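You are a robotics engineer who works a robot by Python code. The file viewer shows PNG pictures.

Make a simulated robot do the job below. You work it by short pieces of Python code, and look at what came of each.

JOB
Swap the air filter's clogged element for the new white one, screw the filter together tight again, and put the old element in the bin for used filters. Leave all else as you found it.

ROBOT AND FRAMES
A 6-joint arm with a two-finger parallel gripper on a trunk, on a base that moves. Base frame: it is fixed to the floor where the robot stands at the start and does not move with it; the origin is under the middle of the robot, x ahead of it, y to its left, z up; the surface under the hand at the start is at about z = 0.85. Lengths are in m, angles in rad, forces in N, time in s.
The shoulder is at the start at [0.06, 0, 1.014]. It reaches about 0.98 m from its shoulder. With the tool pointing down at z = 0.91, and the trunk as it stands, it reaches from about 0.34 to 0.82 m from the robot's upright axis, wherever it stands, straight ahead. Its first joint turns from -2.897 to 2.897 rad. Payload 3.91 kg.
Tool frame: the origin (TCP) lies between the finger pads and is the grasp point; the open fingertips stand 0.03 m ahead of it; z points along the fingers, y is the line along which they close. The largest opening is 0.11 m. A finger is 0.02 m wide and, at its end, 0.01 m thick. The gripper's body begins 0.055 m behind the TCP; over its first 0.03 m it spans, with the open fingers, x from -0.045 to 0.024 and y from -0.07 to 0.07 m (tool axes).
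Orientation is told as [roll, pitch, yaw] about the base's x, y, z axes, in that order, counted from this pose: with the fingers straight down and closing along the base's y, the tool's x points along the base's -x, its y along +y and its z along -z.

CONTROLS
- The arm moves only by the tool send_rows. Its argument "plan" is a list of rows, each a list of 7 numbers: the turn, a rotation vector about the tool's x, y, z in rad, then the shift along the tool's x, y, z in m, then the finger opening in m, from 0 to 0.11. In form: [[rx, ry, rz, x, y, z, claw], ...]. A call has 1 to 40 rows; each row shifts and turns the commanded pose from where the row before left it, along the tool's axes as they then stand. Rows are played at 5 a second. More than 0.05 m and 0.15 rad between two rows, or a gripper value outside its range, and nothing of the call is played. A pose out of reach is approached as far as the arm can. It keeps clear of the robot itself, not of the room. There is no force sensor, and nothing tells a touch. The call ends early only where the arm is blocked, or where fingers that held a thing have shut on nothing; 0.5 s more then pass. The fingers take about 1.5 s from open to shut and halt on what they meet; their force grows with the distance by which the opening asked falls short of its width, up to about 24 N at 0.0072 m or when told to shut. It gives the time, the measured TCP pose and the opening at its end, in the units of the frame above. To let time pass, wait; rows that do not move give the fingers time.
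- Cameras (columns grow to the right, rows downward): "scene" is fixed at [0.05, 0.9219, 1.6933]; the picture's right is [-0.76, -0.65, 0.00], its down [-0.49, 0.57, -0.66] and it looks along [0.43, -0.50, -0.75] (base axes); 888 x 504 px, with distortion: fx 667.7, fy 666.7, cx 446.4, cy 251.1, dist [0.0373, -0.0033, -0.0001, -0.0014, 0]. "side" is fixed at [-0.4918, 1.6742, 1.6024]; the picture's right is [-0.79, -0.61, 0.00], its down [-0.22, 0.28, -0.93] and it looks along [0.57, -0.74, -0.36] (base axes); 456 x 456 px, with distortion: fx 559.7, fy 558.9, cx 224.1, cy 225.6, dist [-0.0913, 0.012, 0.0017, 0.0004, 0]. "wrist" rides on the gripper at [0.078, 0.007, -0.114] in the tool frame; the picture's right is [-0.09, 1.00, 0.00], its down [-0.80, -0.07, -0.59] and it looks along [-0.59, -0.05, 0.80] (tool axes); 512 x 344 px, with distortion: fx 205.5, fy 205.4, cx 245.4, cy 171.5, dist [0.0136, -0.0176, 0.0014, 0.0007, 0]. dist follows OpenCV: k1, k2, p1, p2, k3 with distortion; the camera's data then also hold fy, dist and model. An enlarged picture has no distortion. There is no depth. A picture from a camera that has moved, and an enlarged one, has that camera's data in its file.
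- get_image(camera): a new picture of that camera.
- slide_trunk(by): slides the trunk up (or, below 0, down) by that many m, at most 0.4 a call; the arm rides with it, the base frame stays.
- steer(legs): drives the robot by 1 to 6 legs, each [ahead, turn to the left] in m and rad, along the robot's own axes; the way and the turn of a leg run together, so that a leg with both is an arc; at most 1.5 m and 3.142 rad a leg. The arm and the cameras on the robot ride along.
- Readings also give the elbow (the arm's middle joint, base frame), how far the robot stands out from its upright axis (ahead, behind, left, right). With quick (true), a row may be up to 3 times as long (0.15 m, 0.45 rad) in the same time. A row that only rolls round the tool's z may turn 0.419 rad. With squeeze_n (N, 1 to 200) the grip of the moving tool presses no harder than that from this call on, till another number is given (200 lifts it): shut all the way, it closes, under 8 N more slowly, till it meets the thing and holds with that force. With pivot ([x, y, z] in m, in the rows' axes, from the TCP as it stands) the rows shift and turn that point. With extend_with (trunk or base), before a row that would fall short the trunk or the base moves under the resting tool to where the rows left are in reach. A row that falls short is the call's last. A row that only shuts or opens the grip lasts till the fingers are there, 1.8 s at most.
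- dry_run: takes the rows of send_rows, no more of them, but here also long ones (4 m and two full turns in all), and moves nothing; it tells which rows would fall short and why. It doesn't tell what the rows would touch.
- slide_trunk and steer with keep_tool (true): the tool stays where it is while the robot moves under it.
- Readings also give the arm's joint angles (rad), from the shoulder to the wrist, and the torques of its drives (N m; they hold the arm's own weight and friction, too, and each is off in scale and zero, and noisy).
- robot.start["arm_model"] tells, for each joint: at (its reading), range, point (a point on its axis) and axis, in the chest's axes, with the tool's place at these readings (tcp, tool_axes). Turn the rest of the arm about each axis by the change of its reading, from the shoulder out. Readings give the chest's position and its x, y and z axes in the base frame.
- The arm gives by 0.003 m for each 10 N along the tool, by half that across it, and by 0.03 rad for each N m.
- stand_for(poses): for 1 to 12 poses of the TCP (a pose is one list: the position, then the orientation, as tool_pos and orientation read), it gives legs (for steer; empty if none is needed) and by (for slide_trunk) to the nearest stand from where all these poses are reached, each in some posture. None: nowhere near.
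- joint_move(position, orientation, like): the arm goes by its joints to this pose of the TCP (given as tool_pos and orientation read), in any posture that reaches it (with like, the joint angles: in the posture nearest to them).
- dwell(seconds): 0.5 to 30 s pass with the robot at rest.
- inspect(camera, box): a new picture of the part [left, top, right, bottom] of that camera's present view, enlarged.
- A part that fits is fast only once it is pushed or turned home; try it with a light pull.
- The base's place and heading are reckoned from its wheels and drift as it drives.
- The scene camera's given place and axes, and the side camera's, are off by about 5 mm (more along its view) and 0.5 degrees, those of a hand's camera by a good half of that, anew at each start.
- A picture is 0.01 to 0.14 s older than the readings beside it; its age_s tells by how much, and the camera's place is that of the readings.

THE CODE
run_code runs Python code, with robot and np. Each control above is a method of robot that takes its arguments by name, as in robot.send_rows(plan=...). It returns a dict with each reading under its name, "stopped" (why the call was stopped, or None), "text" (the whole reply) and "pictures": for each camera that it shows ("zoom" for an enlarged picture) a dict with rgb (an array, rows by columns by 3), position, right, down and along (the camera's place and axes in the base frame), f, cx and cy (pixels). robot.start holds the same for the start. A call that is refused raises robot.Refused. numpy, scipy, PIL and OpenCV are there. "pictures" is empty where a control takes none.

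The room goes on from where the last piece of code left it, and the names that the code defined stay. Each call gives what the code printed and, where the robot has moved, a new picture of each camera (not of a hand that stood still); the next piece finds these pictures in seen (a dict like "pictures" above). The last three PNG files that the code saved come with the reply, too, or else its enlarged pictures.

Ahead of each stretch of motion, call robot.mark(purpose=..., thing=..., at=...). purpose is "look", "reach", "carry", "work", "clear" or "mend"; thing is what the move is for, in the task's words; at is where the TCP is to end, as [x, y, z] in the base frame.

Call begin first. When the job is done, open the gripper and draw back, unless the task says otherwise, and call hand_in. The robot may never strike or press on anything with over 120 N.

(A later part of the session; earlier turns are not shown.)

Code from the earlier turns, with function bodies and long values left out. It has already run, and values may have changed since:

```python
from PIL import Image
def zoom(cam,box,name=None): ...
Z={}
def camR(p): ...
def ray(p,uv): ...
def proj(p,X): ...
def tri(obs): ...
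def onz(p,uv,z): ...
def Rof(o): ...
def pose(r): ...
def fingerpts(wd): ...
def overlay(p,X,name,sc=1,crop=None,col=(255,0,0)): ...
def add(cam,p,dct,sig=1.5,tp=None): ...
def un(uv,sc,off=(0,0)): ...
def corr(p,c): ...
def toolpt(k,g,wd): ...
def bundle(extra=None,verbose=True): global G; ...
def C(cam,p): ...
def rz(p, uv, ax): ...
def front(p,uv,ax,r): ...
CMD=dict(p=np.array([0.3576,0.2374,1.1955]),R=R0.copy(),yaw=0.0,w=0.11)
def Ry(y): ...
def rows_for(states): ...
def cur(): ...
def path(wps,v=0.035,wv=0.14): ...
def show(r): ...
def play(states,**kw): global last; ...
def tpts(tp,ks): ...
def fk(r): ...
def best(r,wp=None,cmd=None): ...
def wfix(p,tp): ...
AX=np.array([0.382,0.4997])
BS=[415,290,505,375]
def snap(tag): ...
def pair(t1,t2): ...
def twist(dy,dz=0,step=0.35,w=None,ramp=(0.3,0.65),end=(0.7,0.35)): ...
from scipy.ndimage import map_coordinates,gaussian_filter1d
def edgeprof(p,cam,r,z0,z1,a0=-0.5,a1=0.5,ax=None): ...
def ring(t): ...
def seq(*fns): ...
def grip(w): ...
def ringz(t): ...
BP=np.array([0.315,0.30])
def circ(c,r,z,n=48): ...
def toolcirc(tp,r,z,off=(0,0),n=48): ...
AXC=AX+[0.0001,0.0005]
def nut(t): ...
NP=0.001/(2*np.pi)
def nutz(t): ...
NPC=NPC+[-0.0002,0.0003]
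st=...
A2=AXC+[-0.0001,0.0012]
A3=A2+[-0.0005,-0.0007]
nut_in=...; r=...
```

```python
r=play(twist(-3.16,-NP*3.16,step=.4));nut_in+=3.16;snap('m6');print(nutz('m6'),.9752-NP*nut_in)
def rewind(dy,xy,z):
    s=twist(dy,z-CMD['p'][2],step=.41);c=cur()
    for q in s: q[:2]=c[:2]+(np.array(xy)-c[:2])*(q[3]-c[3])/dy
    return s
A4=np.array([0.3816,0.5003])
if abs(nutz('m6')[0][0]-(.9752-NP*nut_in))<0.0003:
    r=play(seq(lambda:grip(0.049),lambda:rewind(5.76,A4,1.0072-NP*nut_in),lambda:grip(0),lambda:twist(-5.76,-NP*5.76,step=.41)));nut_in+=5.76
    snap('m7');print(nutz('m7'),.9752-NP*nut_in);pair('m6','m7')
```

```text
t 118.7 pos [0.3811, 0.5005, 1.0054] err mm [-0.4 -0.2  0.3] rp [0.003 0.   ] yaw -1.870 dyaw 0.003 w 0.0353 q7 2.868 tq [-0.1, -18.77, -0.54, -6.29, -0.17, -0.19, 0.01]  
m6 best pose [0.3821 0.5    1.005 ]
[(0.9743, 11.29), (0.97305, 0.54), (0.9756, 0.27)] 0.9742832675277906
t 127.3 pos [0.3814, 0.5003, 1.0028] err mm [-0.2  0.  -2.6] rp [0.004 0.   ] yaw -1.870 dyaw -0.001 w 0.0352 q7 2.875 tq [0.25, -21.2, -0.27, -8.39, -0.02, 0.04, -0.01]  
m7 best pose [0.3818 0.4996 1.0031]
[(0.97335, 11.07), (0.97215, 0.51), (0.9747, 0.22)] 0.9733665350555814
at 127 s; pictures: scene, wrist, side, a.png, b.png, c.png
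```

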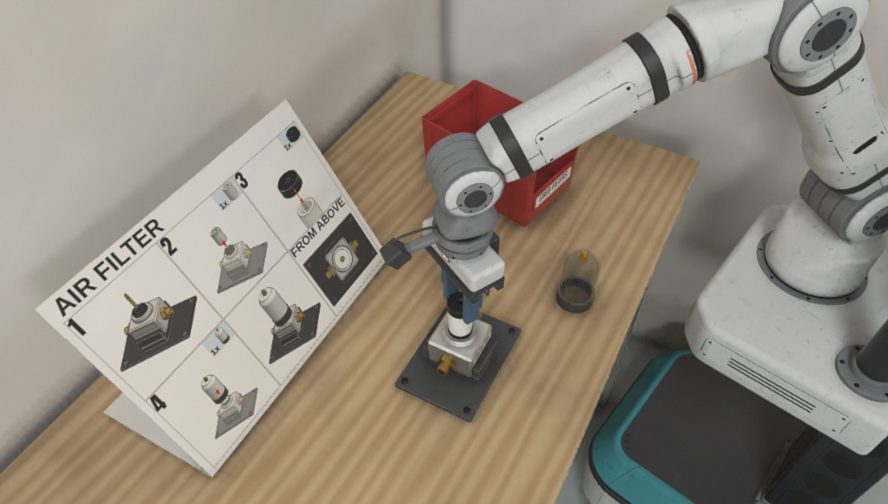

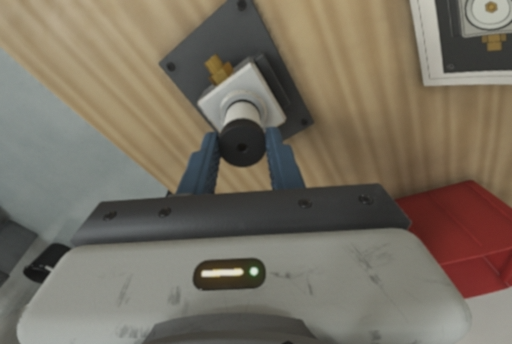

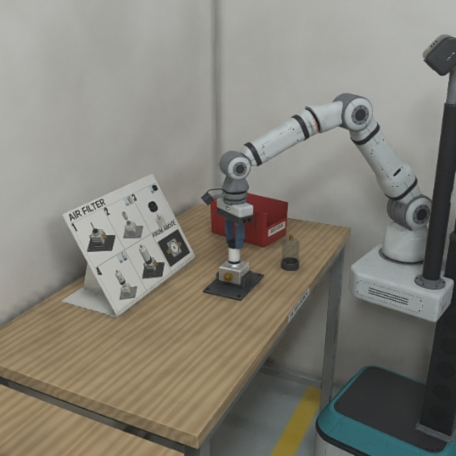

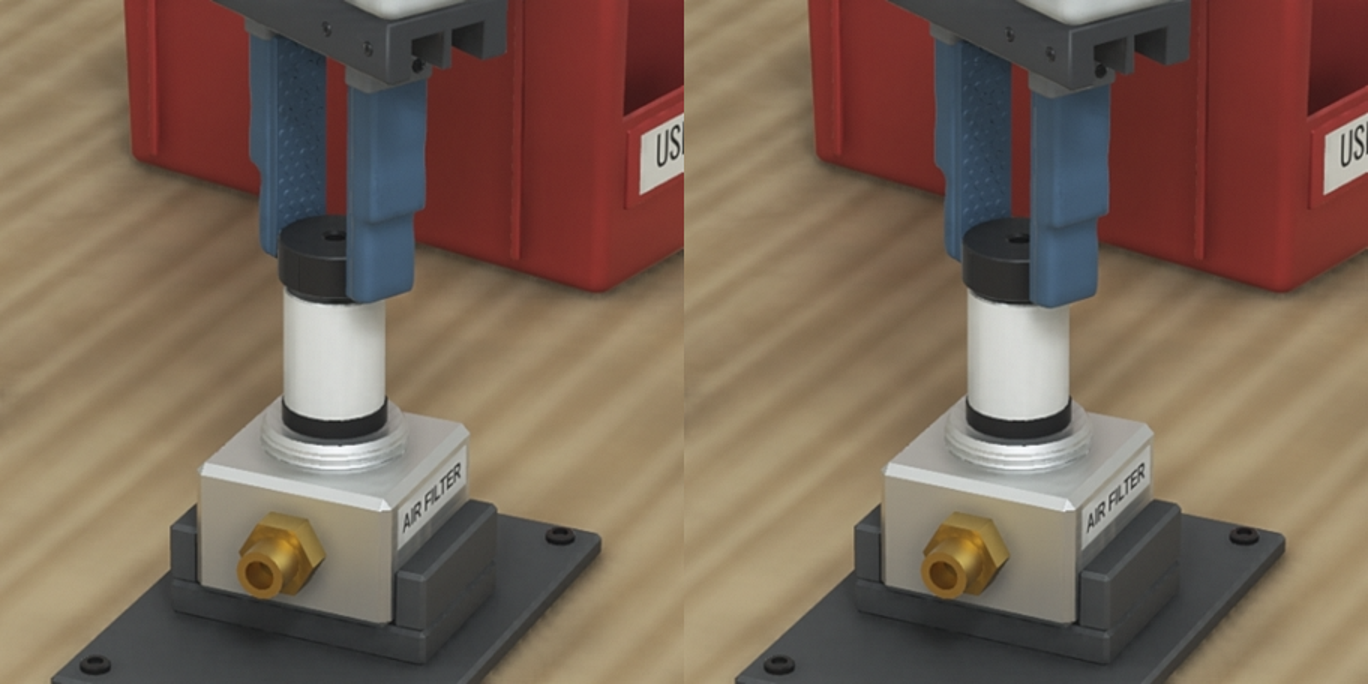

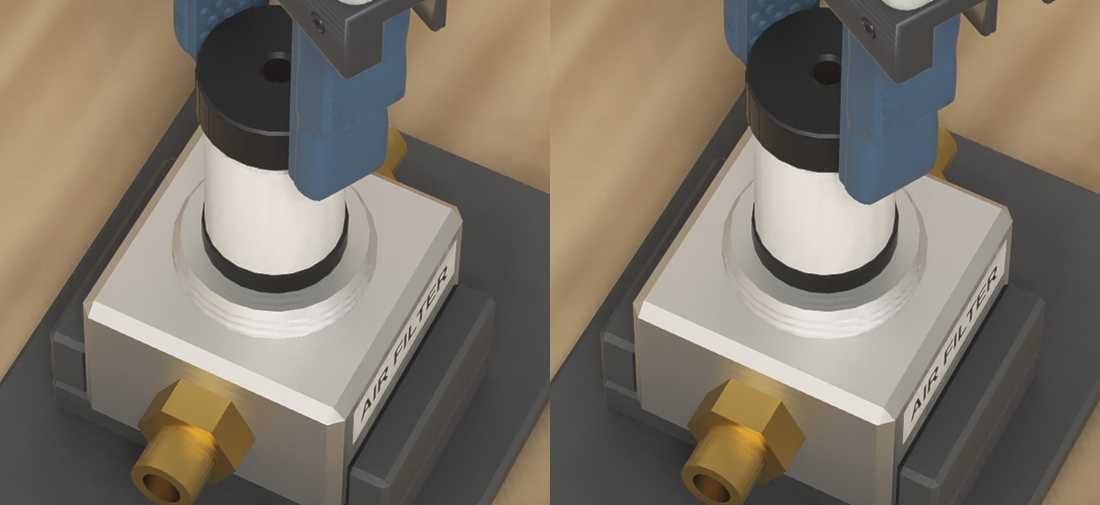

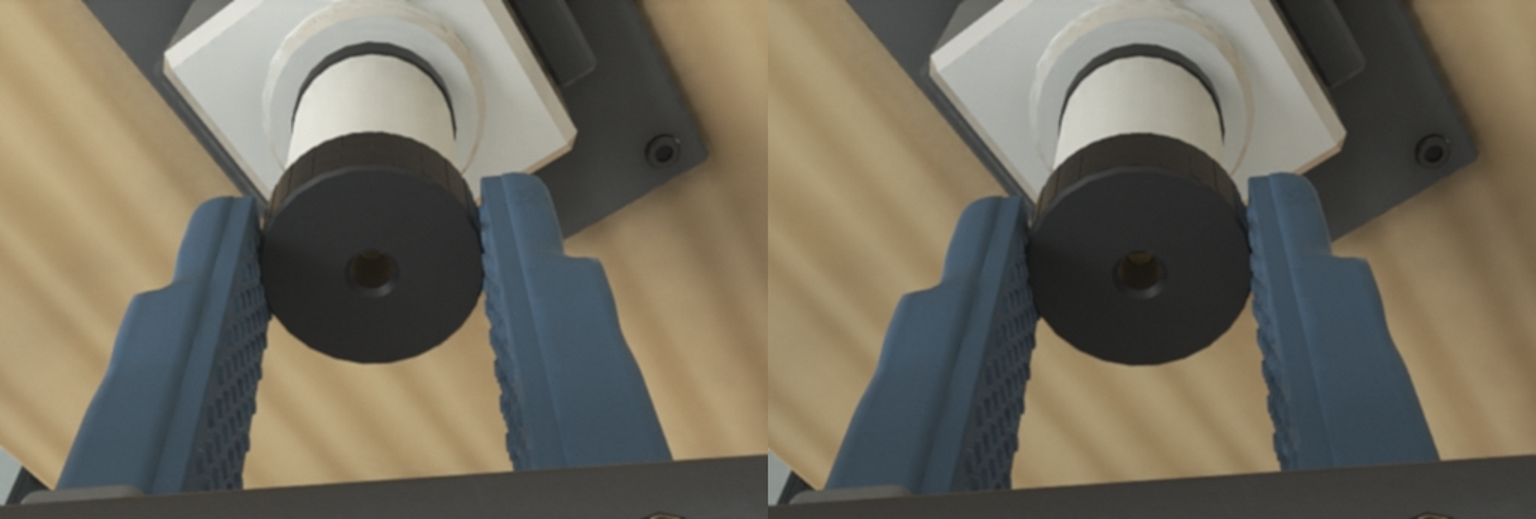

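```python
for t in('m8','m9'):
    r=play(seq(lambda:grip(0.049),lambda:rewind(5.76,A4,1.0075-NP*nut_in),lambda:grip(0),lambda:twist(-5.76,-NP*5.76,step=.41)));nut_in+=5.76
    snap(t);print(nutz(t),.9752-NP*nut_in)
    if r['stopped'] or abs(nutz(t)[0][0]-(.9752-NP*nut_in))>0.0003: break
pair('n1',t)
```

```text
t 136.1 pos [0.3817, 0.5001, 1.0023] err mm [ 0.1 -0.2 -2.4] rp [0.004 0.002] yaw -1.870 dyaw 0.001 w 0.0347 q7 2.875 tq [-0.06, -21.35, -0.15, -7.7, -0.12, -0.12, -0.04]  
m8 best pose [0.3821 0.4994 1.0025]
[(0.97245, 11.25), (0.97125, 0.47), (0.9738, 0.23)] 0.972449802583372
t 144.7 pos [0.3812, 0.5009, 1.0008] err mm [-0.4  0.6 -3. ] rp [0.005 0.002] yaw -1.870 dyaw 0.000 w 0.0351 q7 2.871 tq [0.22, -19.12, -0.28, -7.5, 0.04, 0.1, -0.02]  
m9 best pose [0.3816 0.5003 1.0012]
[(0.97155, 11.17), (0.9703, 0.54), (0.9729, 0.23)] 0.9715330701111626
at 145 s; pictures: scene, wrist, side, a.png, b.png, c.png
```

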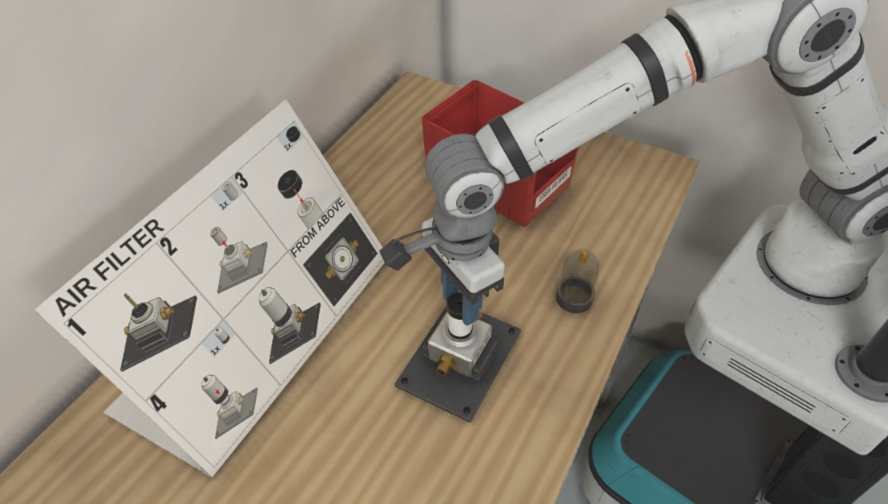

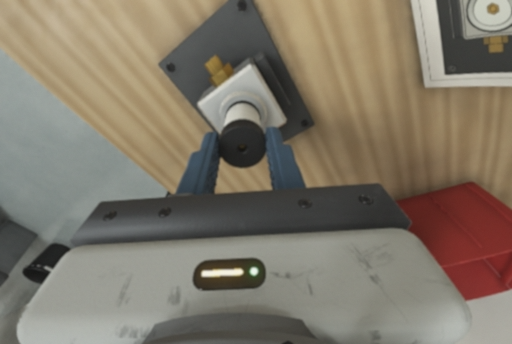

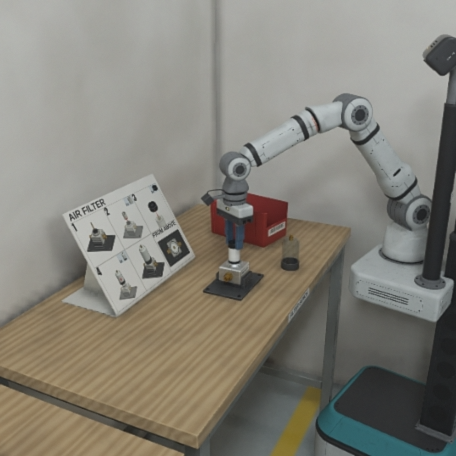

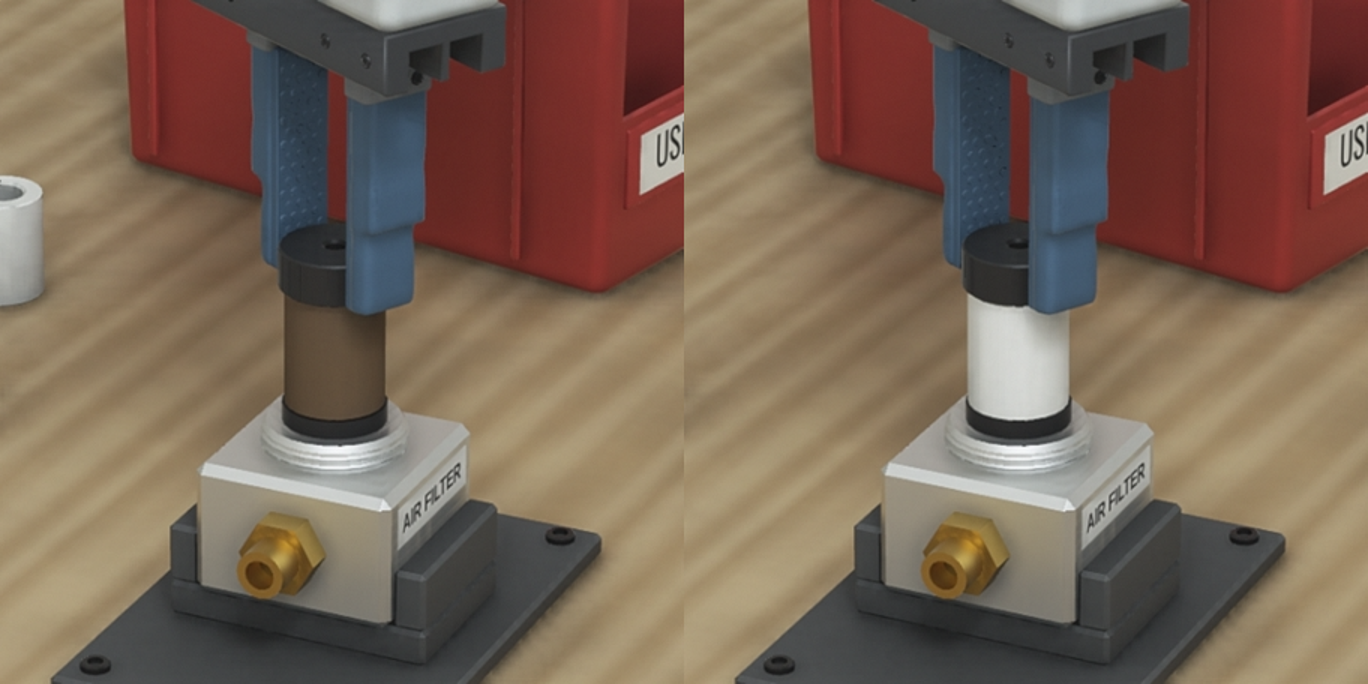

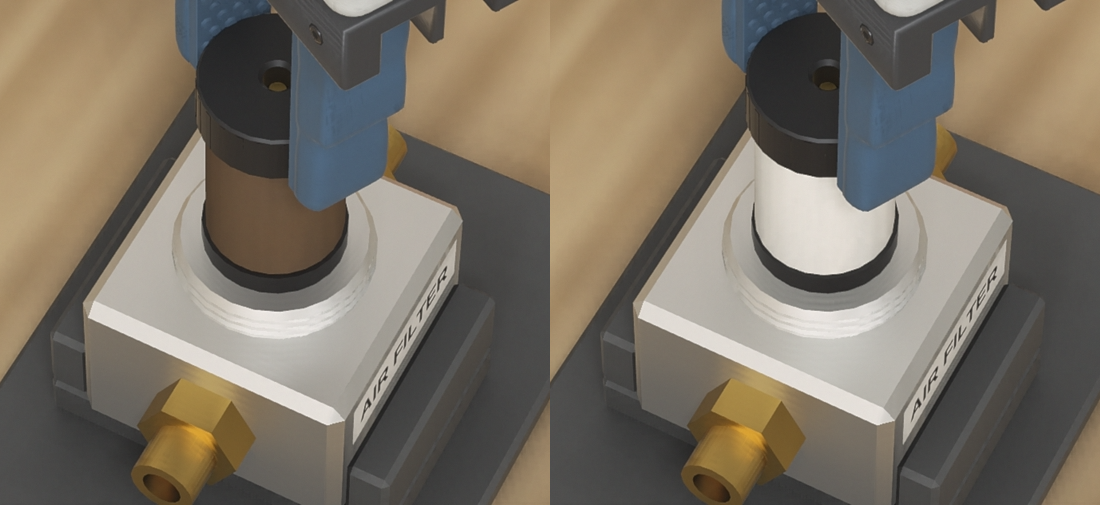

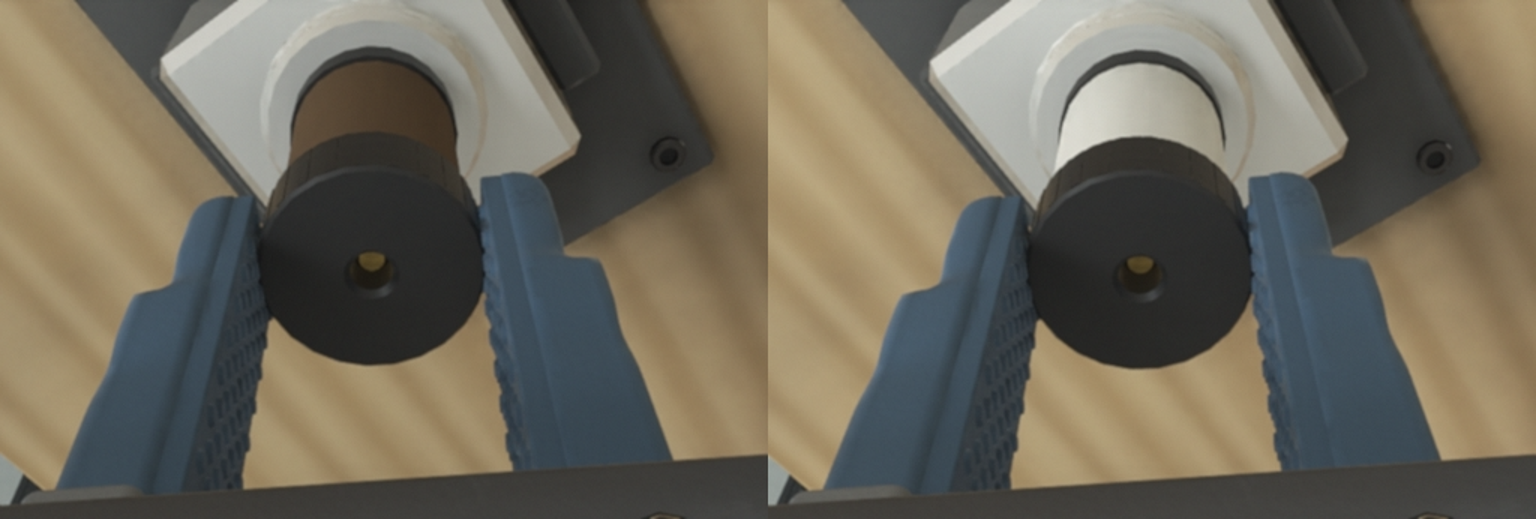

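```python
r=play(seq(lambda:grip(0.049),lambda:rewind(5.76,A4,1.0079-NP*nut_in),lambda:grip(0),lambda:twist(-1.85,-NP*1.85,step=.35)));nut_in+=1.85
def nudge(dy,pit):
    c=cur();return [np.r_[c[0],c[1],c[2]+pit*dy*k,c[3]+dy*k,c[4]] for k in(.55,1)]
for k in range(6):
    if abs(r['joint torques'][6]+0.05)>0.2 or r['stopped']: break
    r=play(nudge(-0.18,NP));nut_in+=0.18
snap('m10');print(nutz('m10'),.9752-NP*nut_in,nut_in/2/np.pi);nut('m10');pair('n1','m10')
```

```text
t 151.7 pos [0.3826, 0.502, 0.9997] err mm [ 1.   1.7 -4.2] rp [ 0.    -0.001] yaw 2.040 dyaw -0.002 w 0.0349 q7 -1.038 tq [-0.27, -23.08, -0.01, -7.94, 0.07, 0.66, -0.02]  
t 152.4 pos [0.3827, 0.502, 0.9997] err mm [ 1.1  1.7 -4.2] rp [ 0.003 -0.003] yaw 1.860 dyaw 0.005 w 0.0349 q7 -0.866 tq [-0.38, -24.02, -0.53, -8.48, -0.18, 0.55, 0.02]  
t 153.2 pos [0.3828, 0.502, 0.9997] err mm [ 1.2  1.7 -4.2] rp [ 0.001 -0.002] yaw 1.680 dyaw 0.006 w 0.0349 q7 -0.689 tq [-0.27, -22.36, -0.29, -7.85, 0.24, 0.65, 0.16]  
m10 best pose [0.3827 0.5007 1.0002]
[(0.97125, 10.82), (0.96995, 0.46), (0.9726, 0.22)] 0.9711813376869296 4.018662313070357
m10 nut [(0.97105, 17.01), (0.97, 0.51), (0.9722, 0.11)] [(0.9707, 10.94), (0.96875, 1.11), (0.97205, 0.35)]
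at 153 s; pictures: scene, wrist, side, a.png, b.png, c.png
```

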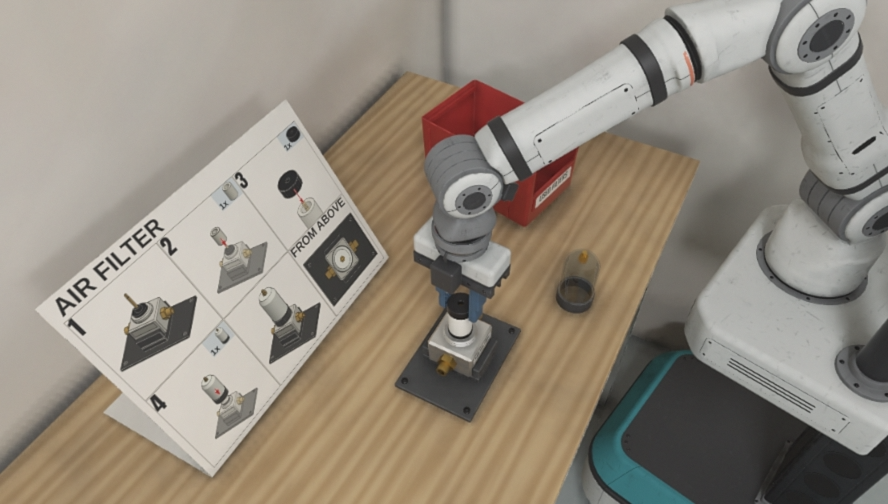

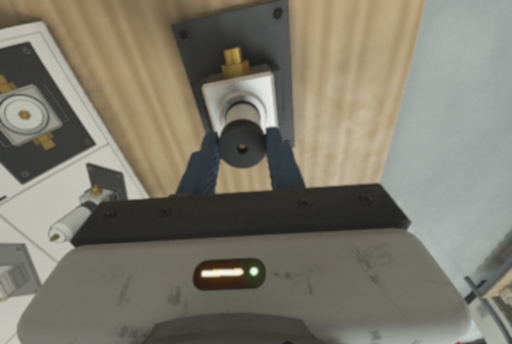

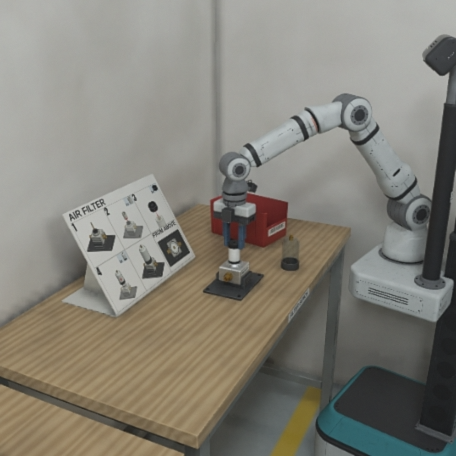

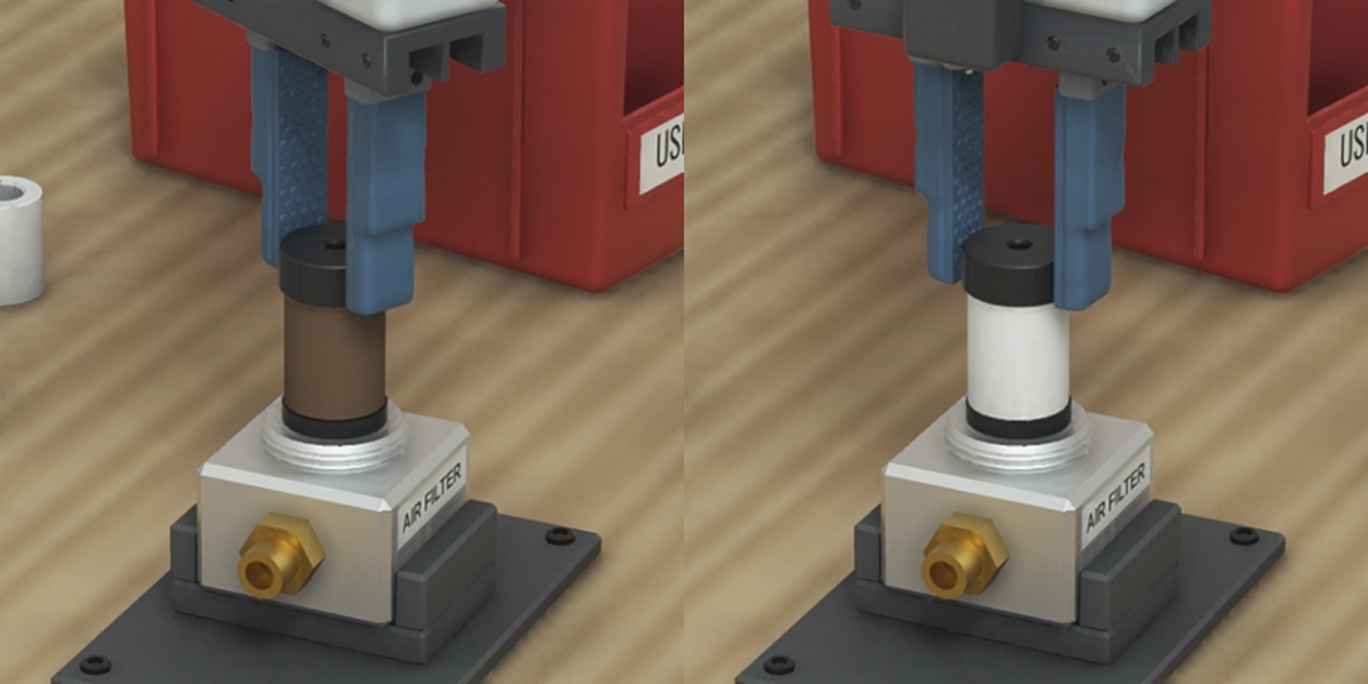

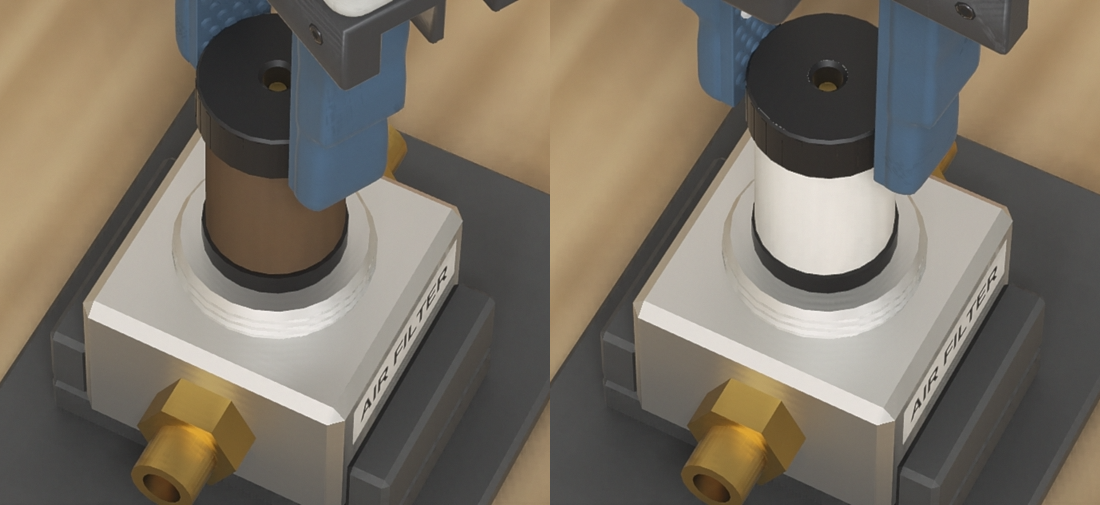

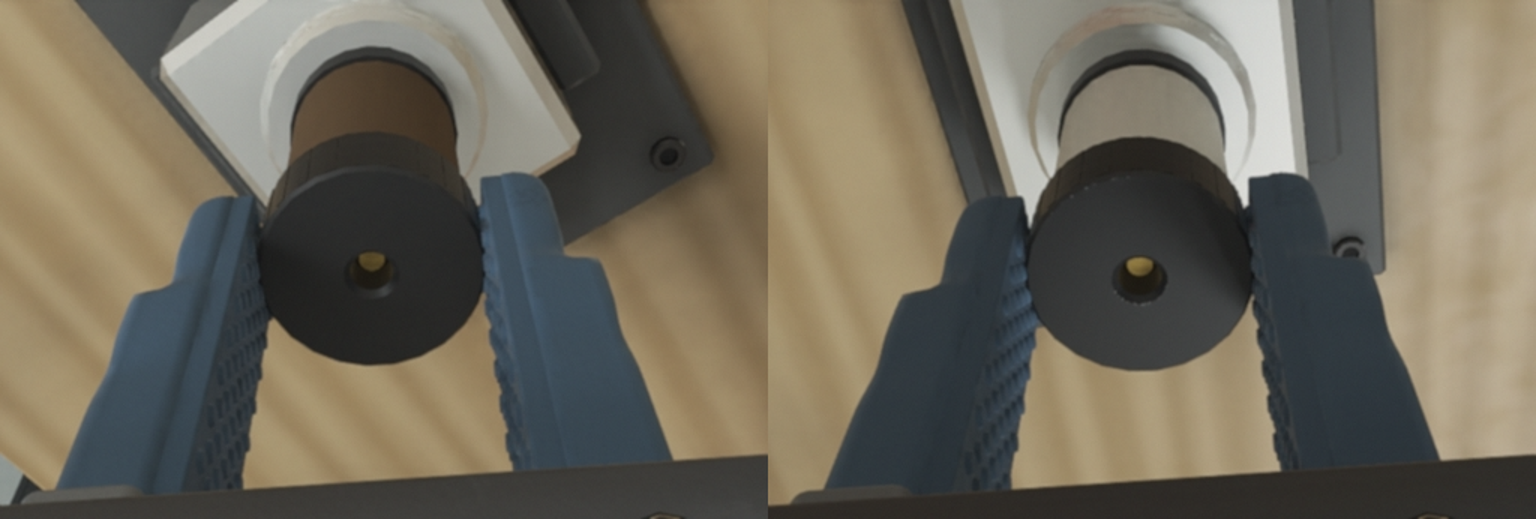

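```python
r=play(nudge(-0.15,NP));nut_in+=0.15
snap('m11');print(nutz('m11'),.9752-NP*nut_in,nut_in/2/np.pi);nut('m11')
def enh(im): return (np.clip(im.astype(float)/110,0,1)*255).astype(np.uint8)
Image.fromarray(np.hstack([enh(Z[t+'s']['rgb'][0:200,350:550]) for t in('f','m10','m11')])).resize((1500,500),Image.BICUBIC).save('a.png')
Image.fromarray(np.hstack([enh(Z[t+'w']['rgb'][70:270,150:350]) for t in('m10','m11')])).resize((1400,700),Image.BICUBIC).save('b.png')
```

```text
t 153.8 pos [0.3828, 0.5019, 0.9997] err mm [ 1.2  1.6 -4.2] rp [ 0.001 -0.004] yaw 1.530 dyaw 0.011 w 0.0349 q7 -0.546 tq [0.84, -23.07, -0.33, -7.34, -0.16, 0.76, 0.33]  
m11 best pose [0.3825 0.5008 1.0001]
[(0.9712, 10.91), (0.96995, 0.5), (0.97255, 0.19)] 0.9711574644454658 4.042535554534141
m11 nut [(0.97105, 17.24), (0.97, 0.45), (0.97215, 0.13)] [(0.97065, 10.91), (0.96865, 1.08), (0.972, 0.32)]
at 154 s; pictures: scene, wrist, side, a.png, b.png
```

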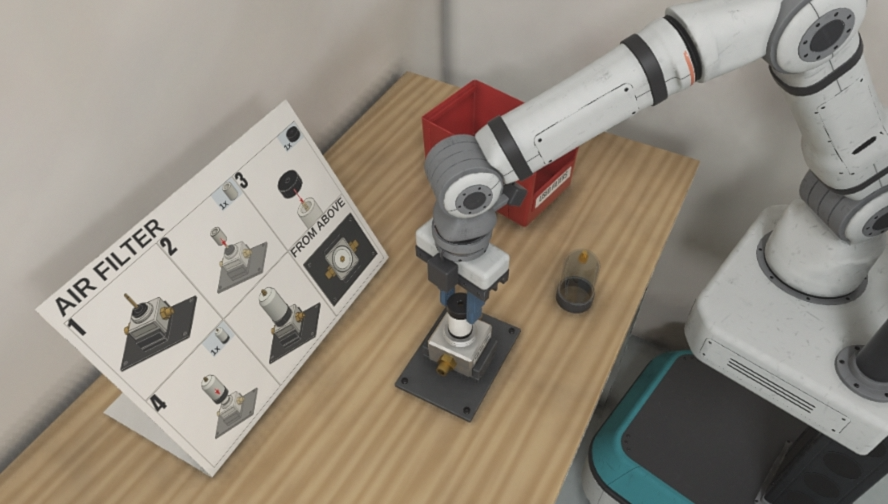

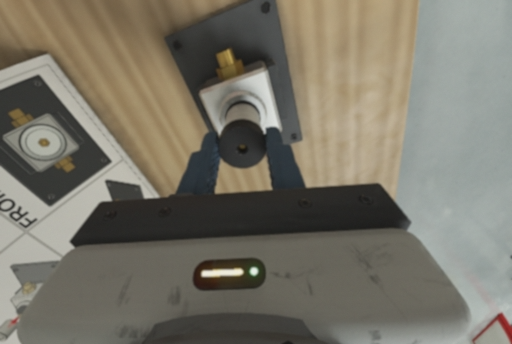

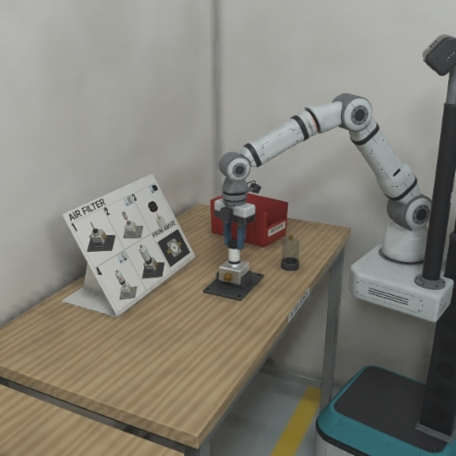

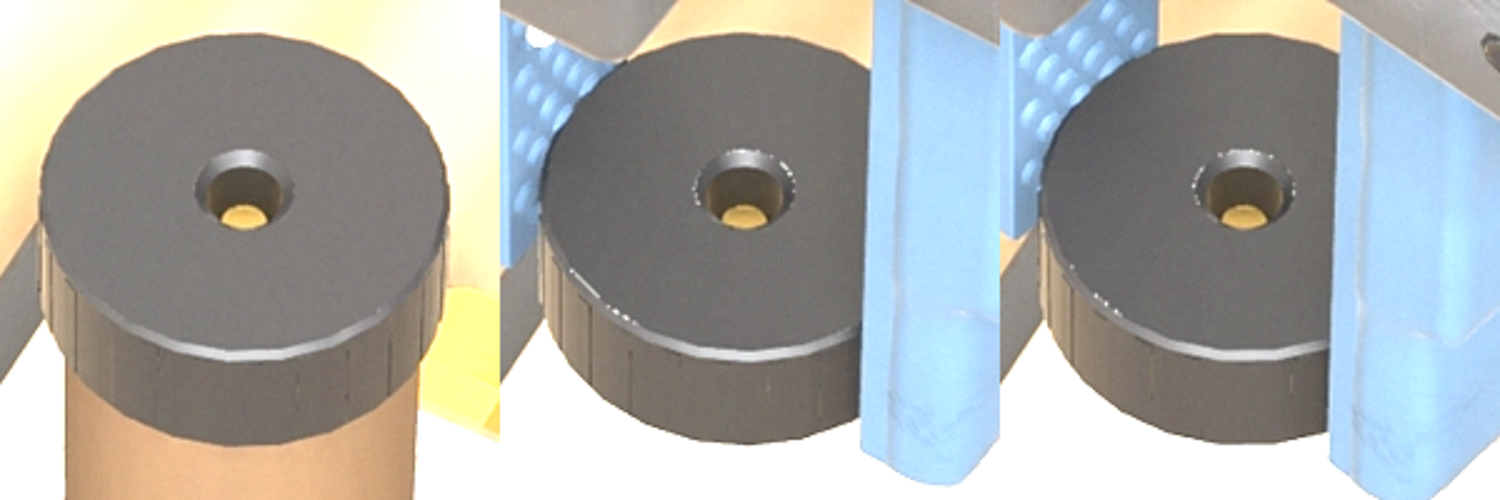

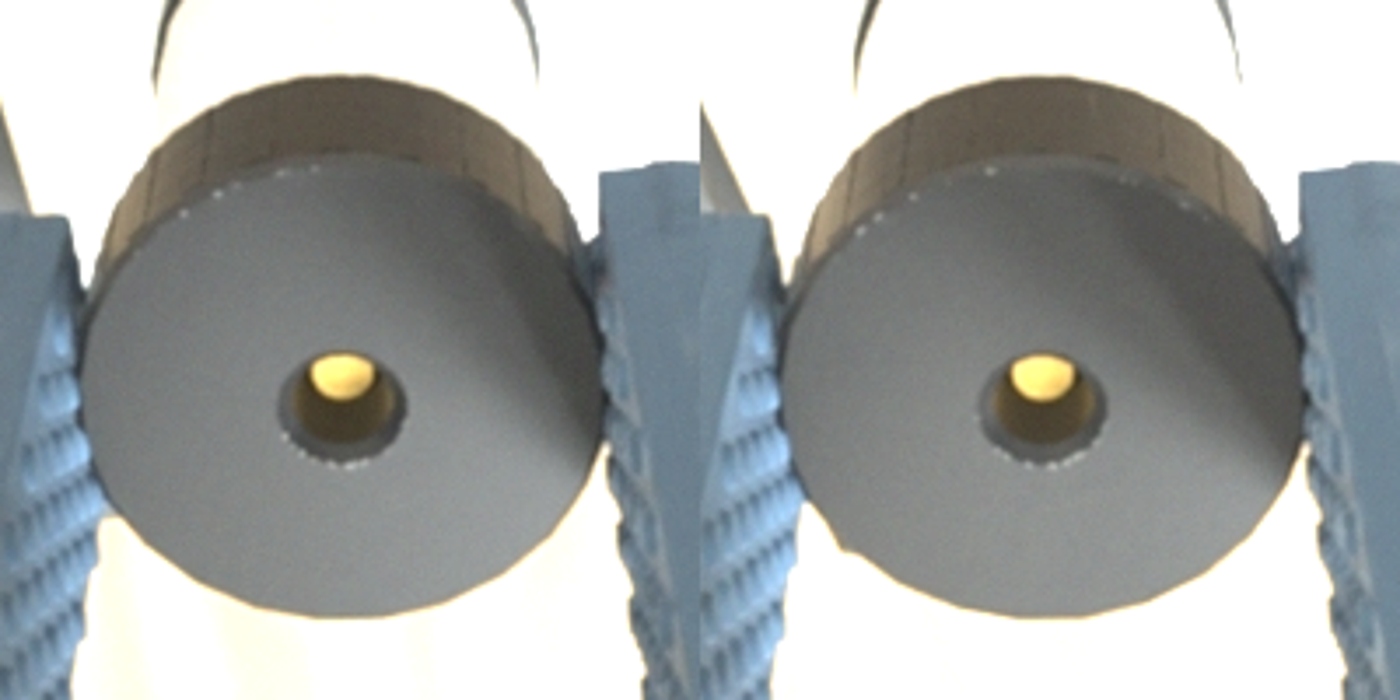

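```python
def prof(p,cam,r,z0,z1,a0,a1,n=161):
    q=C(cam,p);v=q['position'][:2]-AX;a=np.arctan2(v[1],v[0])+np.linspace(a0,a1,n);zs=np.arange(z0,z1,0.00002)
    X=np.stack(np.broadcast_arrays(AX[0]+r*np.cos(a)[None],AX[1]+r*np.sin(a)[None],zs[:,None]),-1).reshape(-1,3);uv=proj(q,X)
    return zs,map_coordinates(p['rgb'].astype(float).mean(2),[uv[:,1],uv[:,0]],order=3).reshape(len(zs),-1).mean(1)
def edge(p,cam,r,z0,z1,a0,a1,sgn):
    zs,g=prof(p,cam,r,z0,z1,a0,a1);d=sgn*gaussian_filter1d(g,15,order=1);i=np.argmax(d[1:-1])+1
    return round(float(1000*(zs[i]+0.00002*.5*(d[i-1]-d[i+1])/(d[i-1]-2*d[i]+d[i+1]))),3)
Z['m11bs']=zoom('scene',BS)
for t,turn in(('f',0),('n1',0),('n2',.5),('n4',1.541),('m9',0),('m10',0),('m11',0),('m11b',0)):
    p=Z[t+'s'];print(t,turn,'far',edge(p,'scene',.018,.982,.9865,np.pi-.524,np.pi+.262,1),'chamfer',edge(p,'scene',.018,.982,.9865,-.524,0,1),'bottom',edge(p,'scene',.018,.969,.974,-.785,0,-1))
```

```text
f 0 far 983.542 chamfer 983.607 bottom 970.955
n1 0 far 983.404 chamfer 983.608 bottom 970.96
n2 0.5 far 983.744 chamfer 984.097 bottom 971.453
n4 1.541 far 983.432 chamfer 985.146 bottom 972.487
m9 0 far 983.807 chamfer 983.942 bottom 971.381
m10 0 far 983.528 chamfer 983.603 bottom 971.048
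m11 0 far 983.512 chamfer 983.594 bottom 971.036
m11b 0 far 983.514 chamfer 983.593 bottom 971.036
at 154 s; pictures: 239_zoom.png
```

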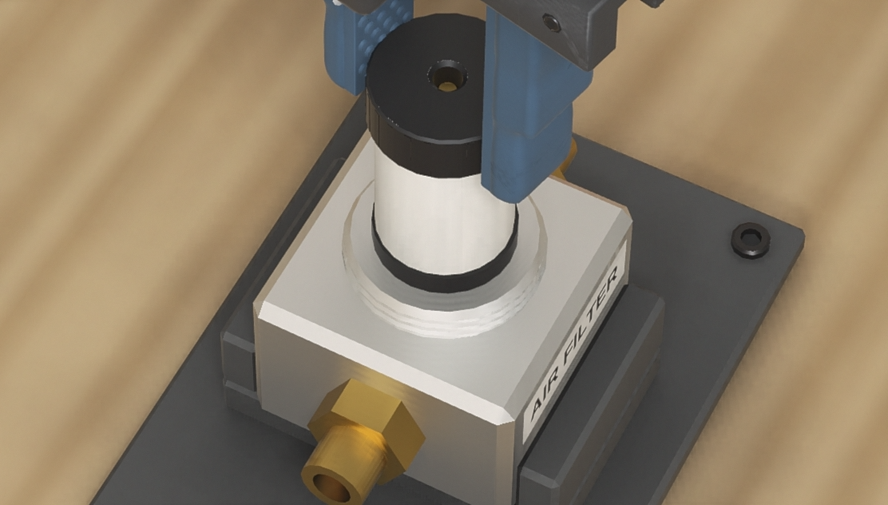

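```python
robot.mark(purpose='clear',thing="the black nut",at=[*A4,1.03])
r=play(grip(0.06))
b=best(r,robot.get_image(camera='wrist')['pictures']['wrist']);print('free',b[0],CMD['p'])
CMD['p']=np.r_[(CMD['p'][:2]+b[0][:2])/2,b[0][2]]
robot.mark(purpose='reach',thing="the bowl",at=[*BP,0.9175])
st=path([[0.3815,0.499,1.025,1.57,.07],[0.366,0.455,1.048,1.85,.078],[0.33,0.345,1.04,2.4,.08],[*(BP+[.001,.003]),1.015,2.7,.08],[*BP,0.995,2.765,.08]],v=0.03)
print(np.array(st));r=play(st);snap('k0')
tp=Z['k0tp'];Z['k0w2']=zoom('wrist',[170,55,320,165]);pw=C('wrist',wfix(Z['k0w2'],tp))
overlay(pw,np.r_[toolcirc(tp,.0285,tp[0][2]-.85),toolcirc(tp,.004,tp[0][2]-.959,n=12)],'c.png',2)
Image.fromarray(Z['k0s']['rgb']).save('b.png');p=Z['k0s'];print('far',edge(p,'scene',.018,.982,.9865,np.pi-.524,np.pi+.262,1),'chamfer',edge(p,'scene',.018,.982,.9865,-.524,0,1))
```

```text
t 154.8 pos [0.3831, 0.4989, 1.0009] err mm [ 1.5 -1.4 -3. ] rp [ 0.001 -0.004] yaw 1.530 dyaw 0.000 w 0.0606 q7 -0.534 tq [-0.26, -21.09, -0.3, -8.24, -0.16, 0.03, -0.03]  
free [0.3827 0.499  1.0007] [0.3816 0.5003 1.0039]
[[0.3819 0.4994 1.0171 1.5498 0.0669]
 [0.3767 0.4861 1.0392 1.6716 0.0748]
 [0.3684 0.4619 1.0474 1.8109 0.0776]
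 [0.3597 0.4361 1.0477 1.9503 0.0786]
 [0.3504 0.4078 1.0464 2.0852 0.0793]
 [0.3412 0.3794 1.0442 2.2176 0.0798]
 [0.3324 0.3524 1.0411 2.3565 0.08  ]
 [0.3248 0.3294 1.0358 2.4959 0.08  ]
 [0.318  0.3091 1.0238 2.6352 0.08  ]
 [0.3153 0.3009 1.0054 2.7374 0.08  ]
 [0.315  0.3    0.995  2.765  0.08  ]]
t 157.6 pos [0.3138, 0.3001, 0.9944] err mm [-1.2  0.1 -0.6] rp [-0.004 -0.002] yaw 2.765 dyaw -0.003 w 0.0805 q7 -1.895 tq [-0.19, -11.46, -0.1, -7.19, -0.23, 0.0, -0.02]  
k0 best pose [0.3134 0.2999 0.9947]
far 983.529 chamfer 983.587
at 158 s; pictures: scene, wrist, side, c.png, b.png
```

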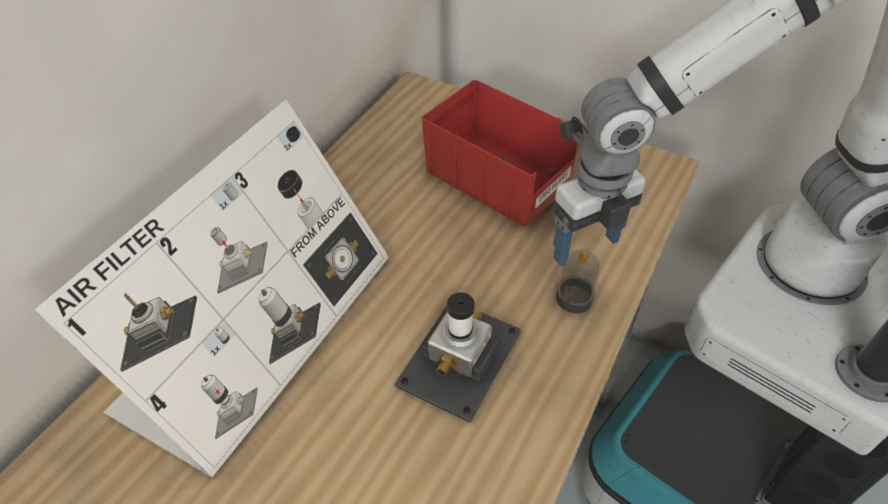

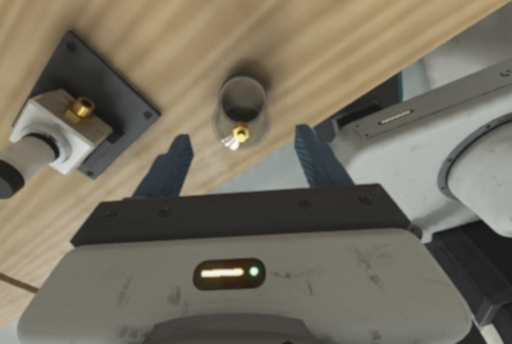

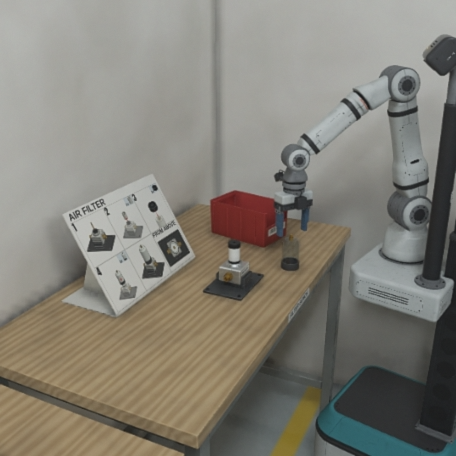

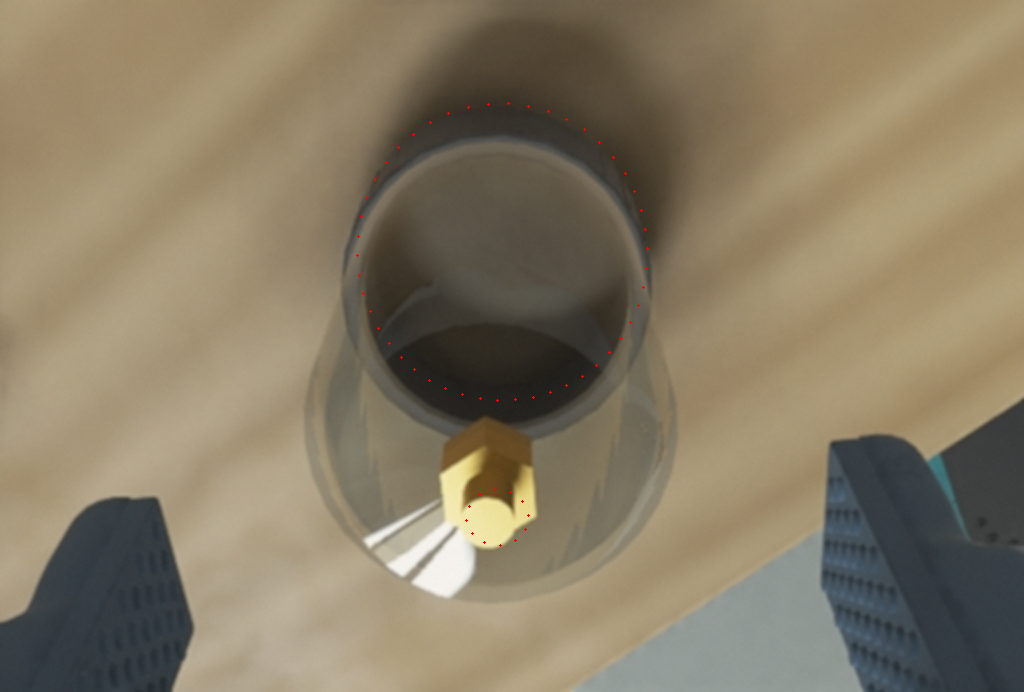

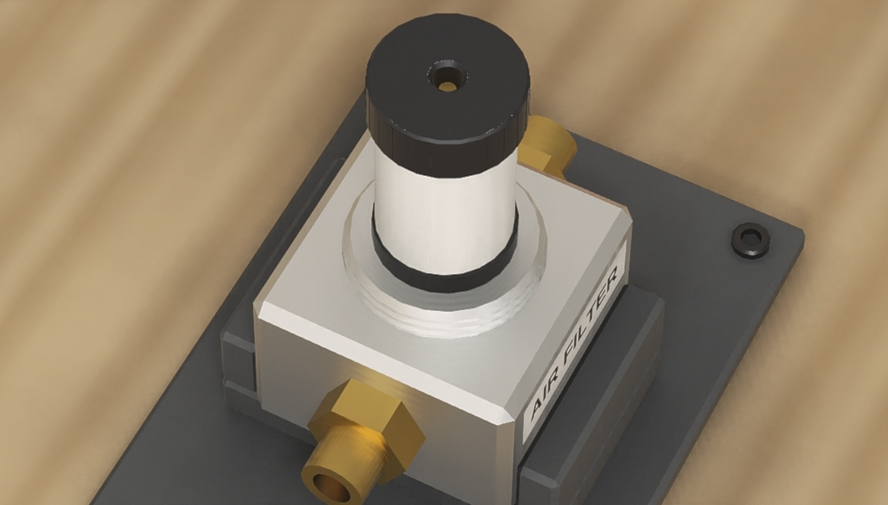

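```python
B2=BP+[-0.0004,0.0011]
r=play(path([[*B2,0.918,2.765,.072]],v=0.025)+[[*B2,0.918,2.765,0]]);snap('k1')
assert 0.052<r['gripper_width']<0.057
robot.mark(purpose='carry',thing="the bowl, back onto the filter",at=[*AXC,0.9895])
st=path([[*B2,0.955,2.8,0],[0.326,0.333,1.035,3.1,0],[0.356,0.425,1.09,3.55,0],[0.379,0.492,1.083,3.83,0],[*AXC,1.058,3.89,0],[*AXC,0.998,3.89,0]],v=0.028)
print(np.array(st));r=play(st);snap('k2');pair('g4','k2')
```

```text
t 160.1 pos [0.3142, 0.3014, 0.9166] err mm [-0.4  0.3 -1.4] rp [-0.002 -0.004] yaw 2.765 dyaw -0.003 w 0.0544 q7 -1.897 tq [-0.04, -13.07, -0.27, -6.03, -0.11, 0.1, -0.05]  
k1 best pose [0.3142 0.3004 0.9173]
[[0.3146 0.3011 0.9329 2.7733 0.    ]
 [0.3147 0.3013 0.96   2.8082 0.    ]
 [0.3167 0.3069 0.9863 2.8797 0.    ]
 [0.3206 0.3176 1.0109 2.9778 0.    ]
 [0.3256 0.3318 1.0334 3.091  0.    ]
 [0.3315 0.3496 1.0529 3.2023 0.    ]
 [0.3382 0.3701 1.0692 3.3048 0.    ]
 [0.3455 0.3928 1.0821 3.4076 0.    ]
 [0.3535 0.4175 1.0895 3.5165 0.    ]
 [0.3621 0.4432 1.0896 3.6255 0.    ]
 [0.3708 0.4687 1.0877 3.7253 0.    ]
 [0.3795 0.4933 1.0819 3.8388 0.    ]
 [0.3821 0.5002 1.0563 3.89   0.    ]
 [0.3821 0.5002 1.0292 3.89   0.    ]
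 [0.3821 0.5002 1.0075 3.89   0.    ]
 [0.3821 0.5002 0.998  3.89   0.    ]]
t 163.9 pos [0.3827, 0.5008, 0.9993] err mm [0.6 0.6 1.3] rp [ 0.002 -0.001] yaw 3.890 dyaw 0.000 w 0.0544 q7 -2.889 tq [-0.31, -22.6, -0.43, -8.29, -0.21, 0.05, 0.0]  
k2 best pose [0.3822 0.5002 0.9995]
at 164 s; pictures: scene, wrist, side, a.png, b.png, c.png
```

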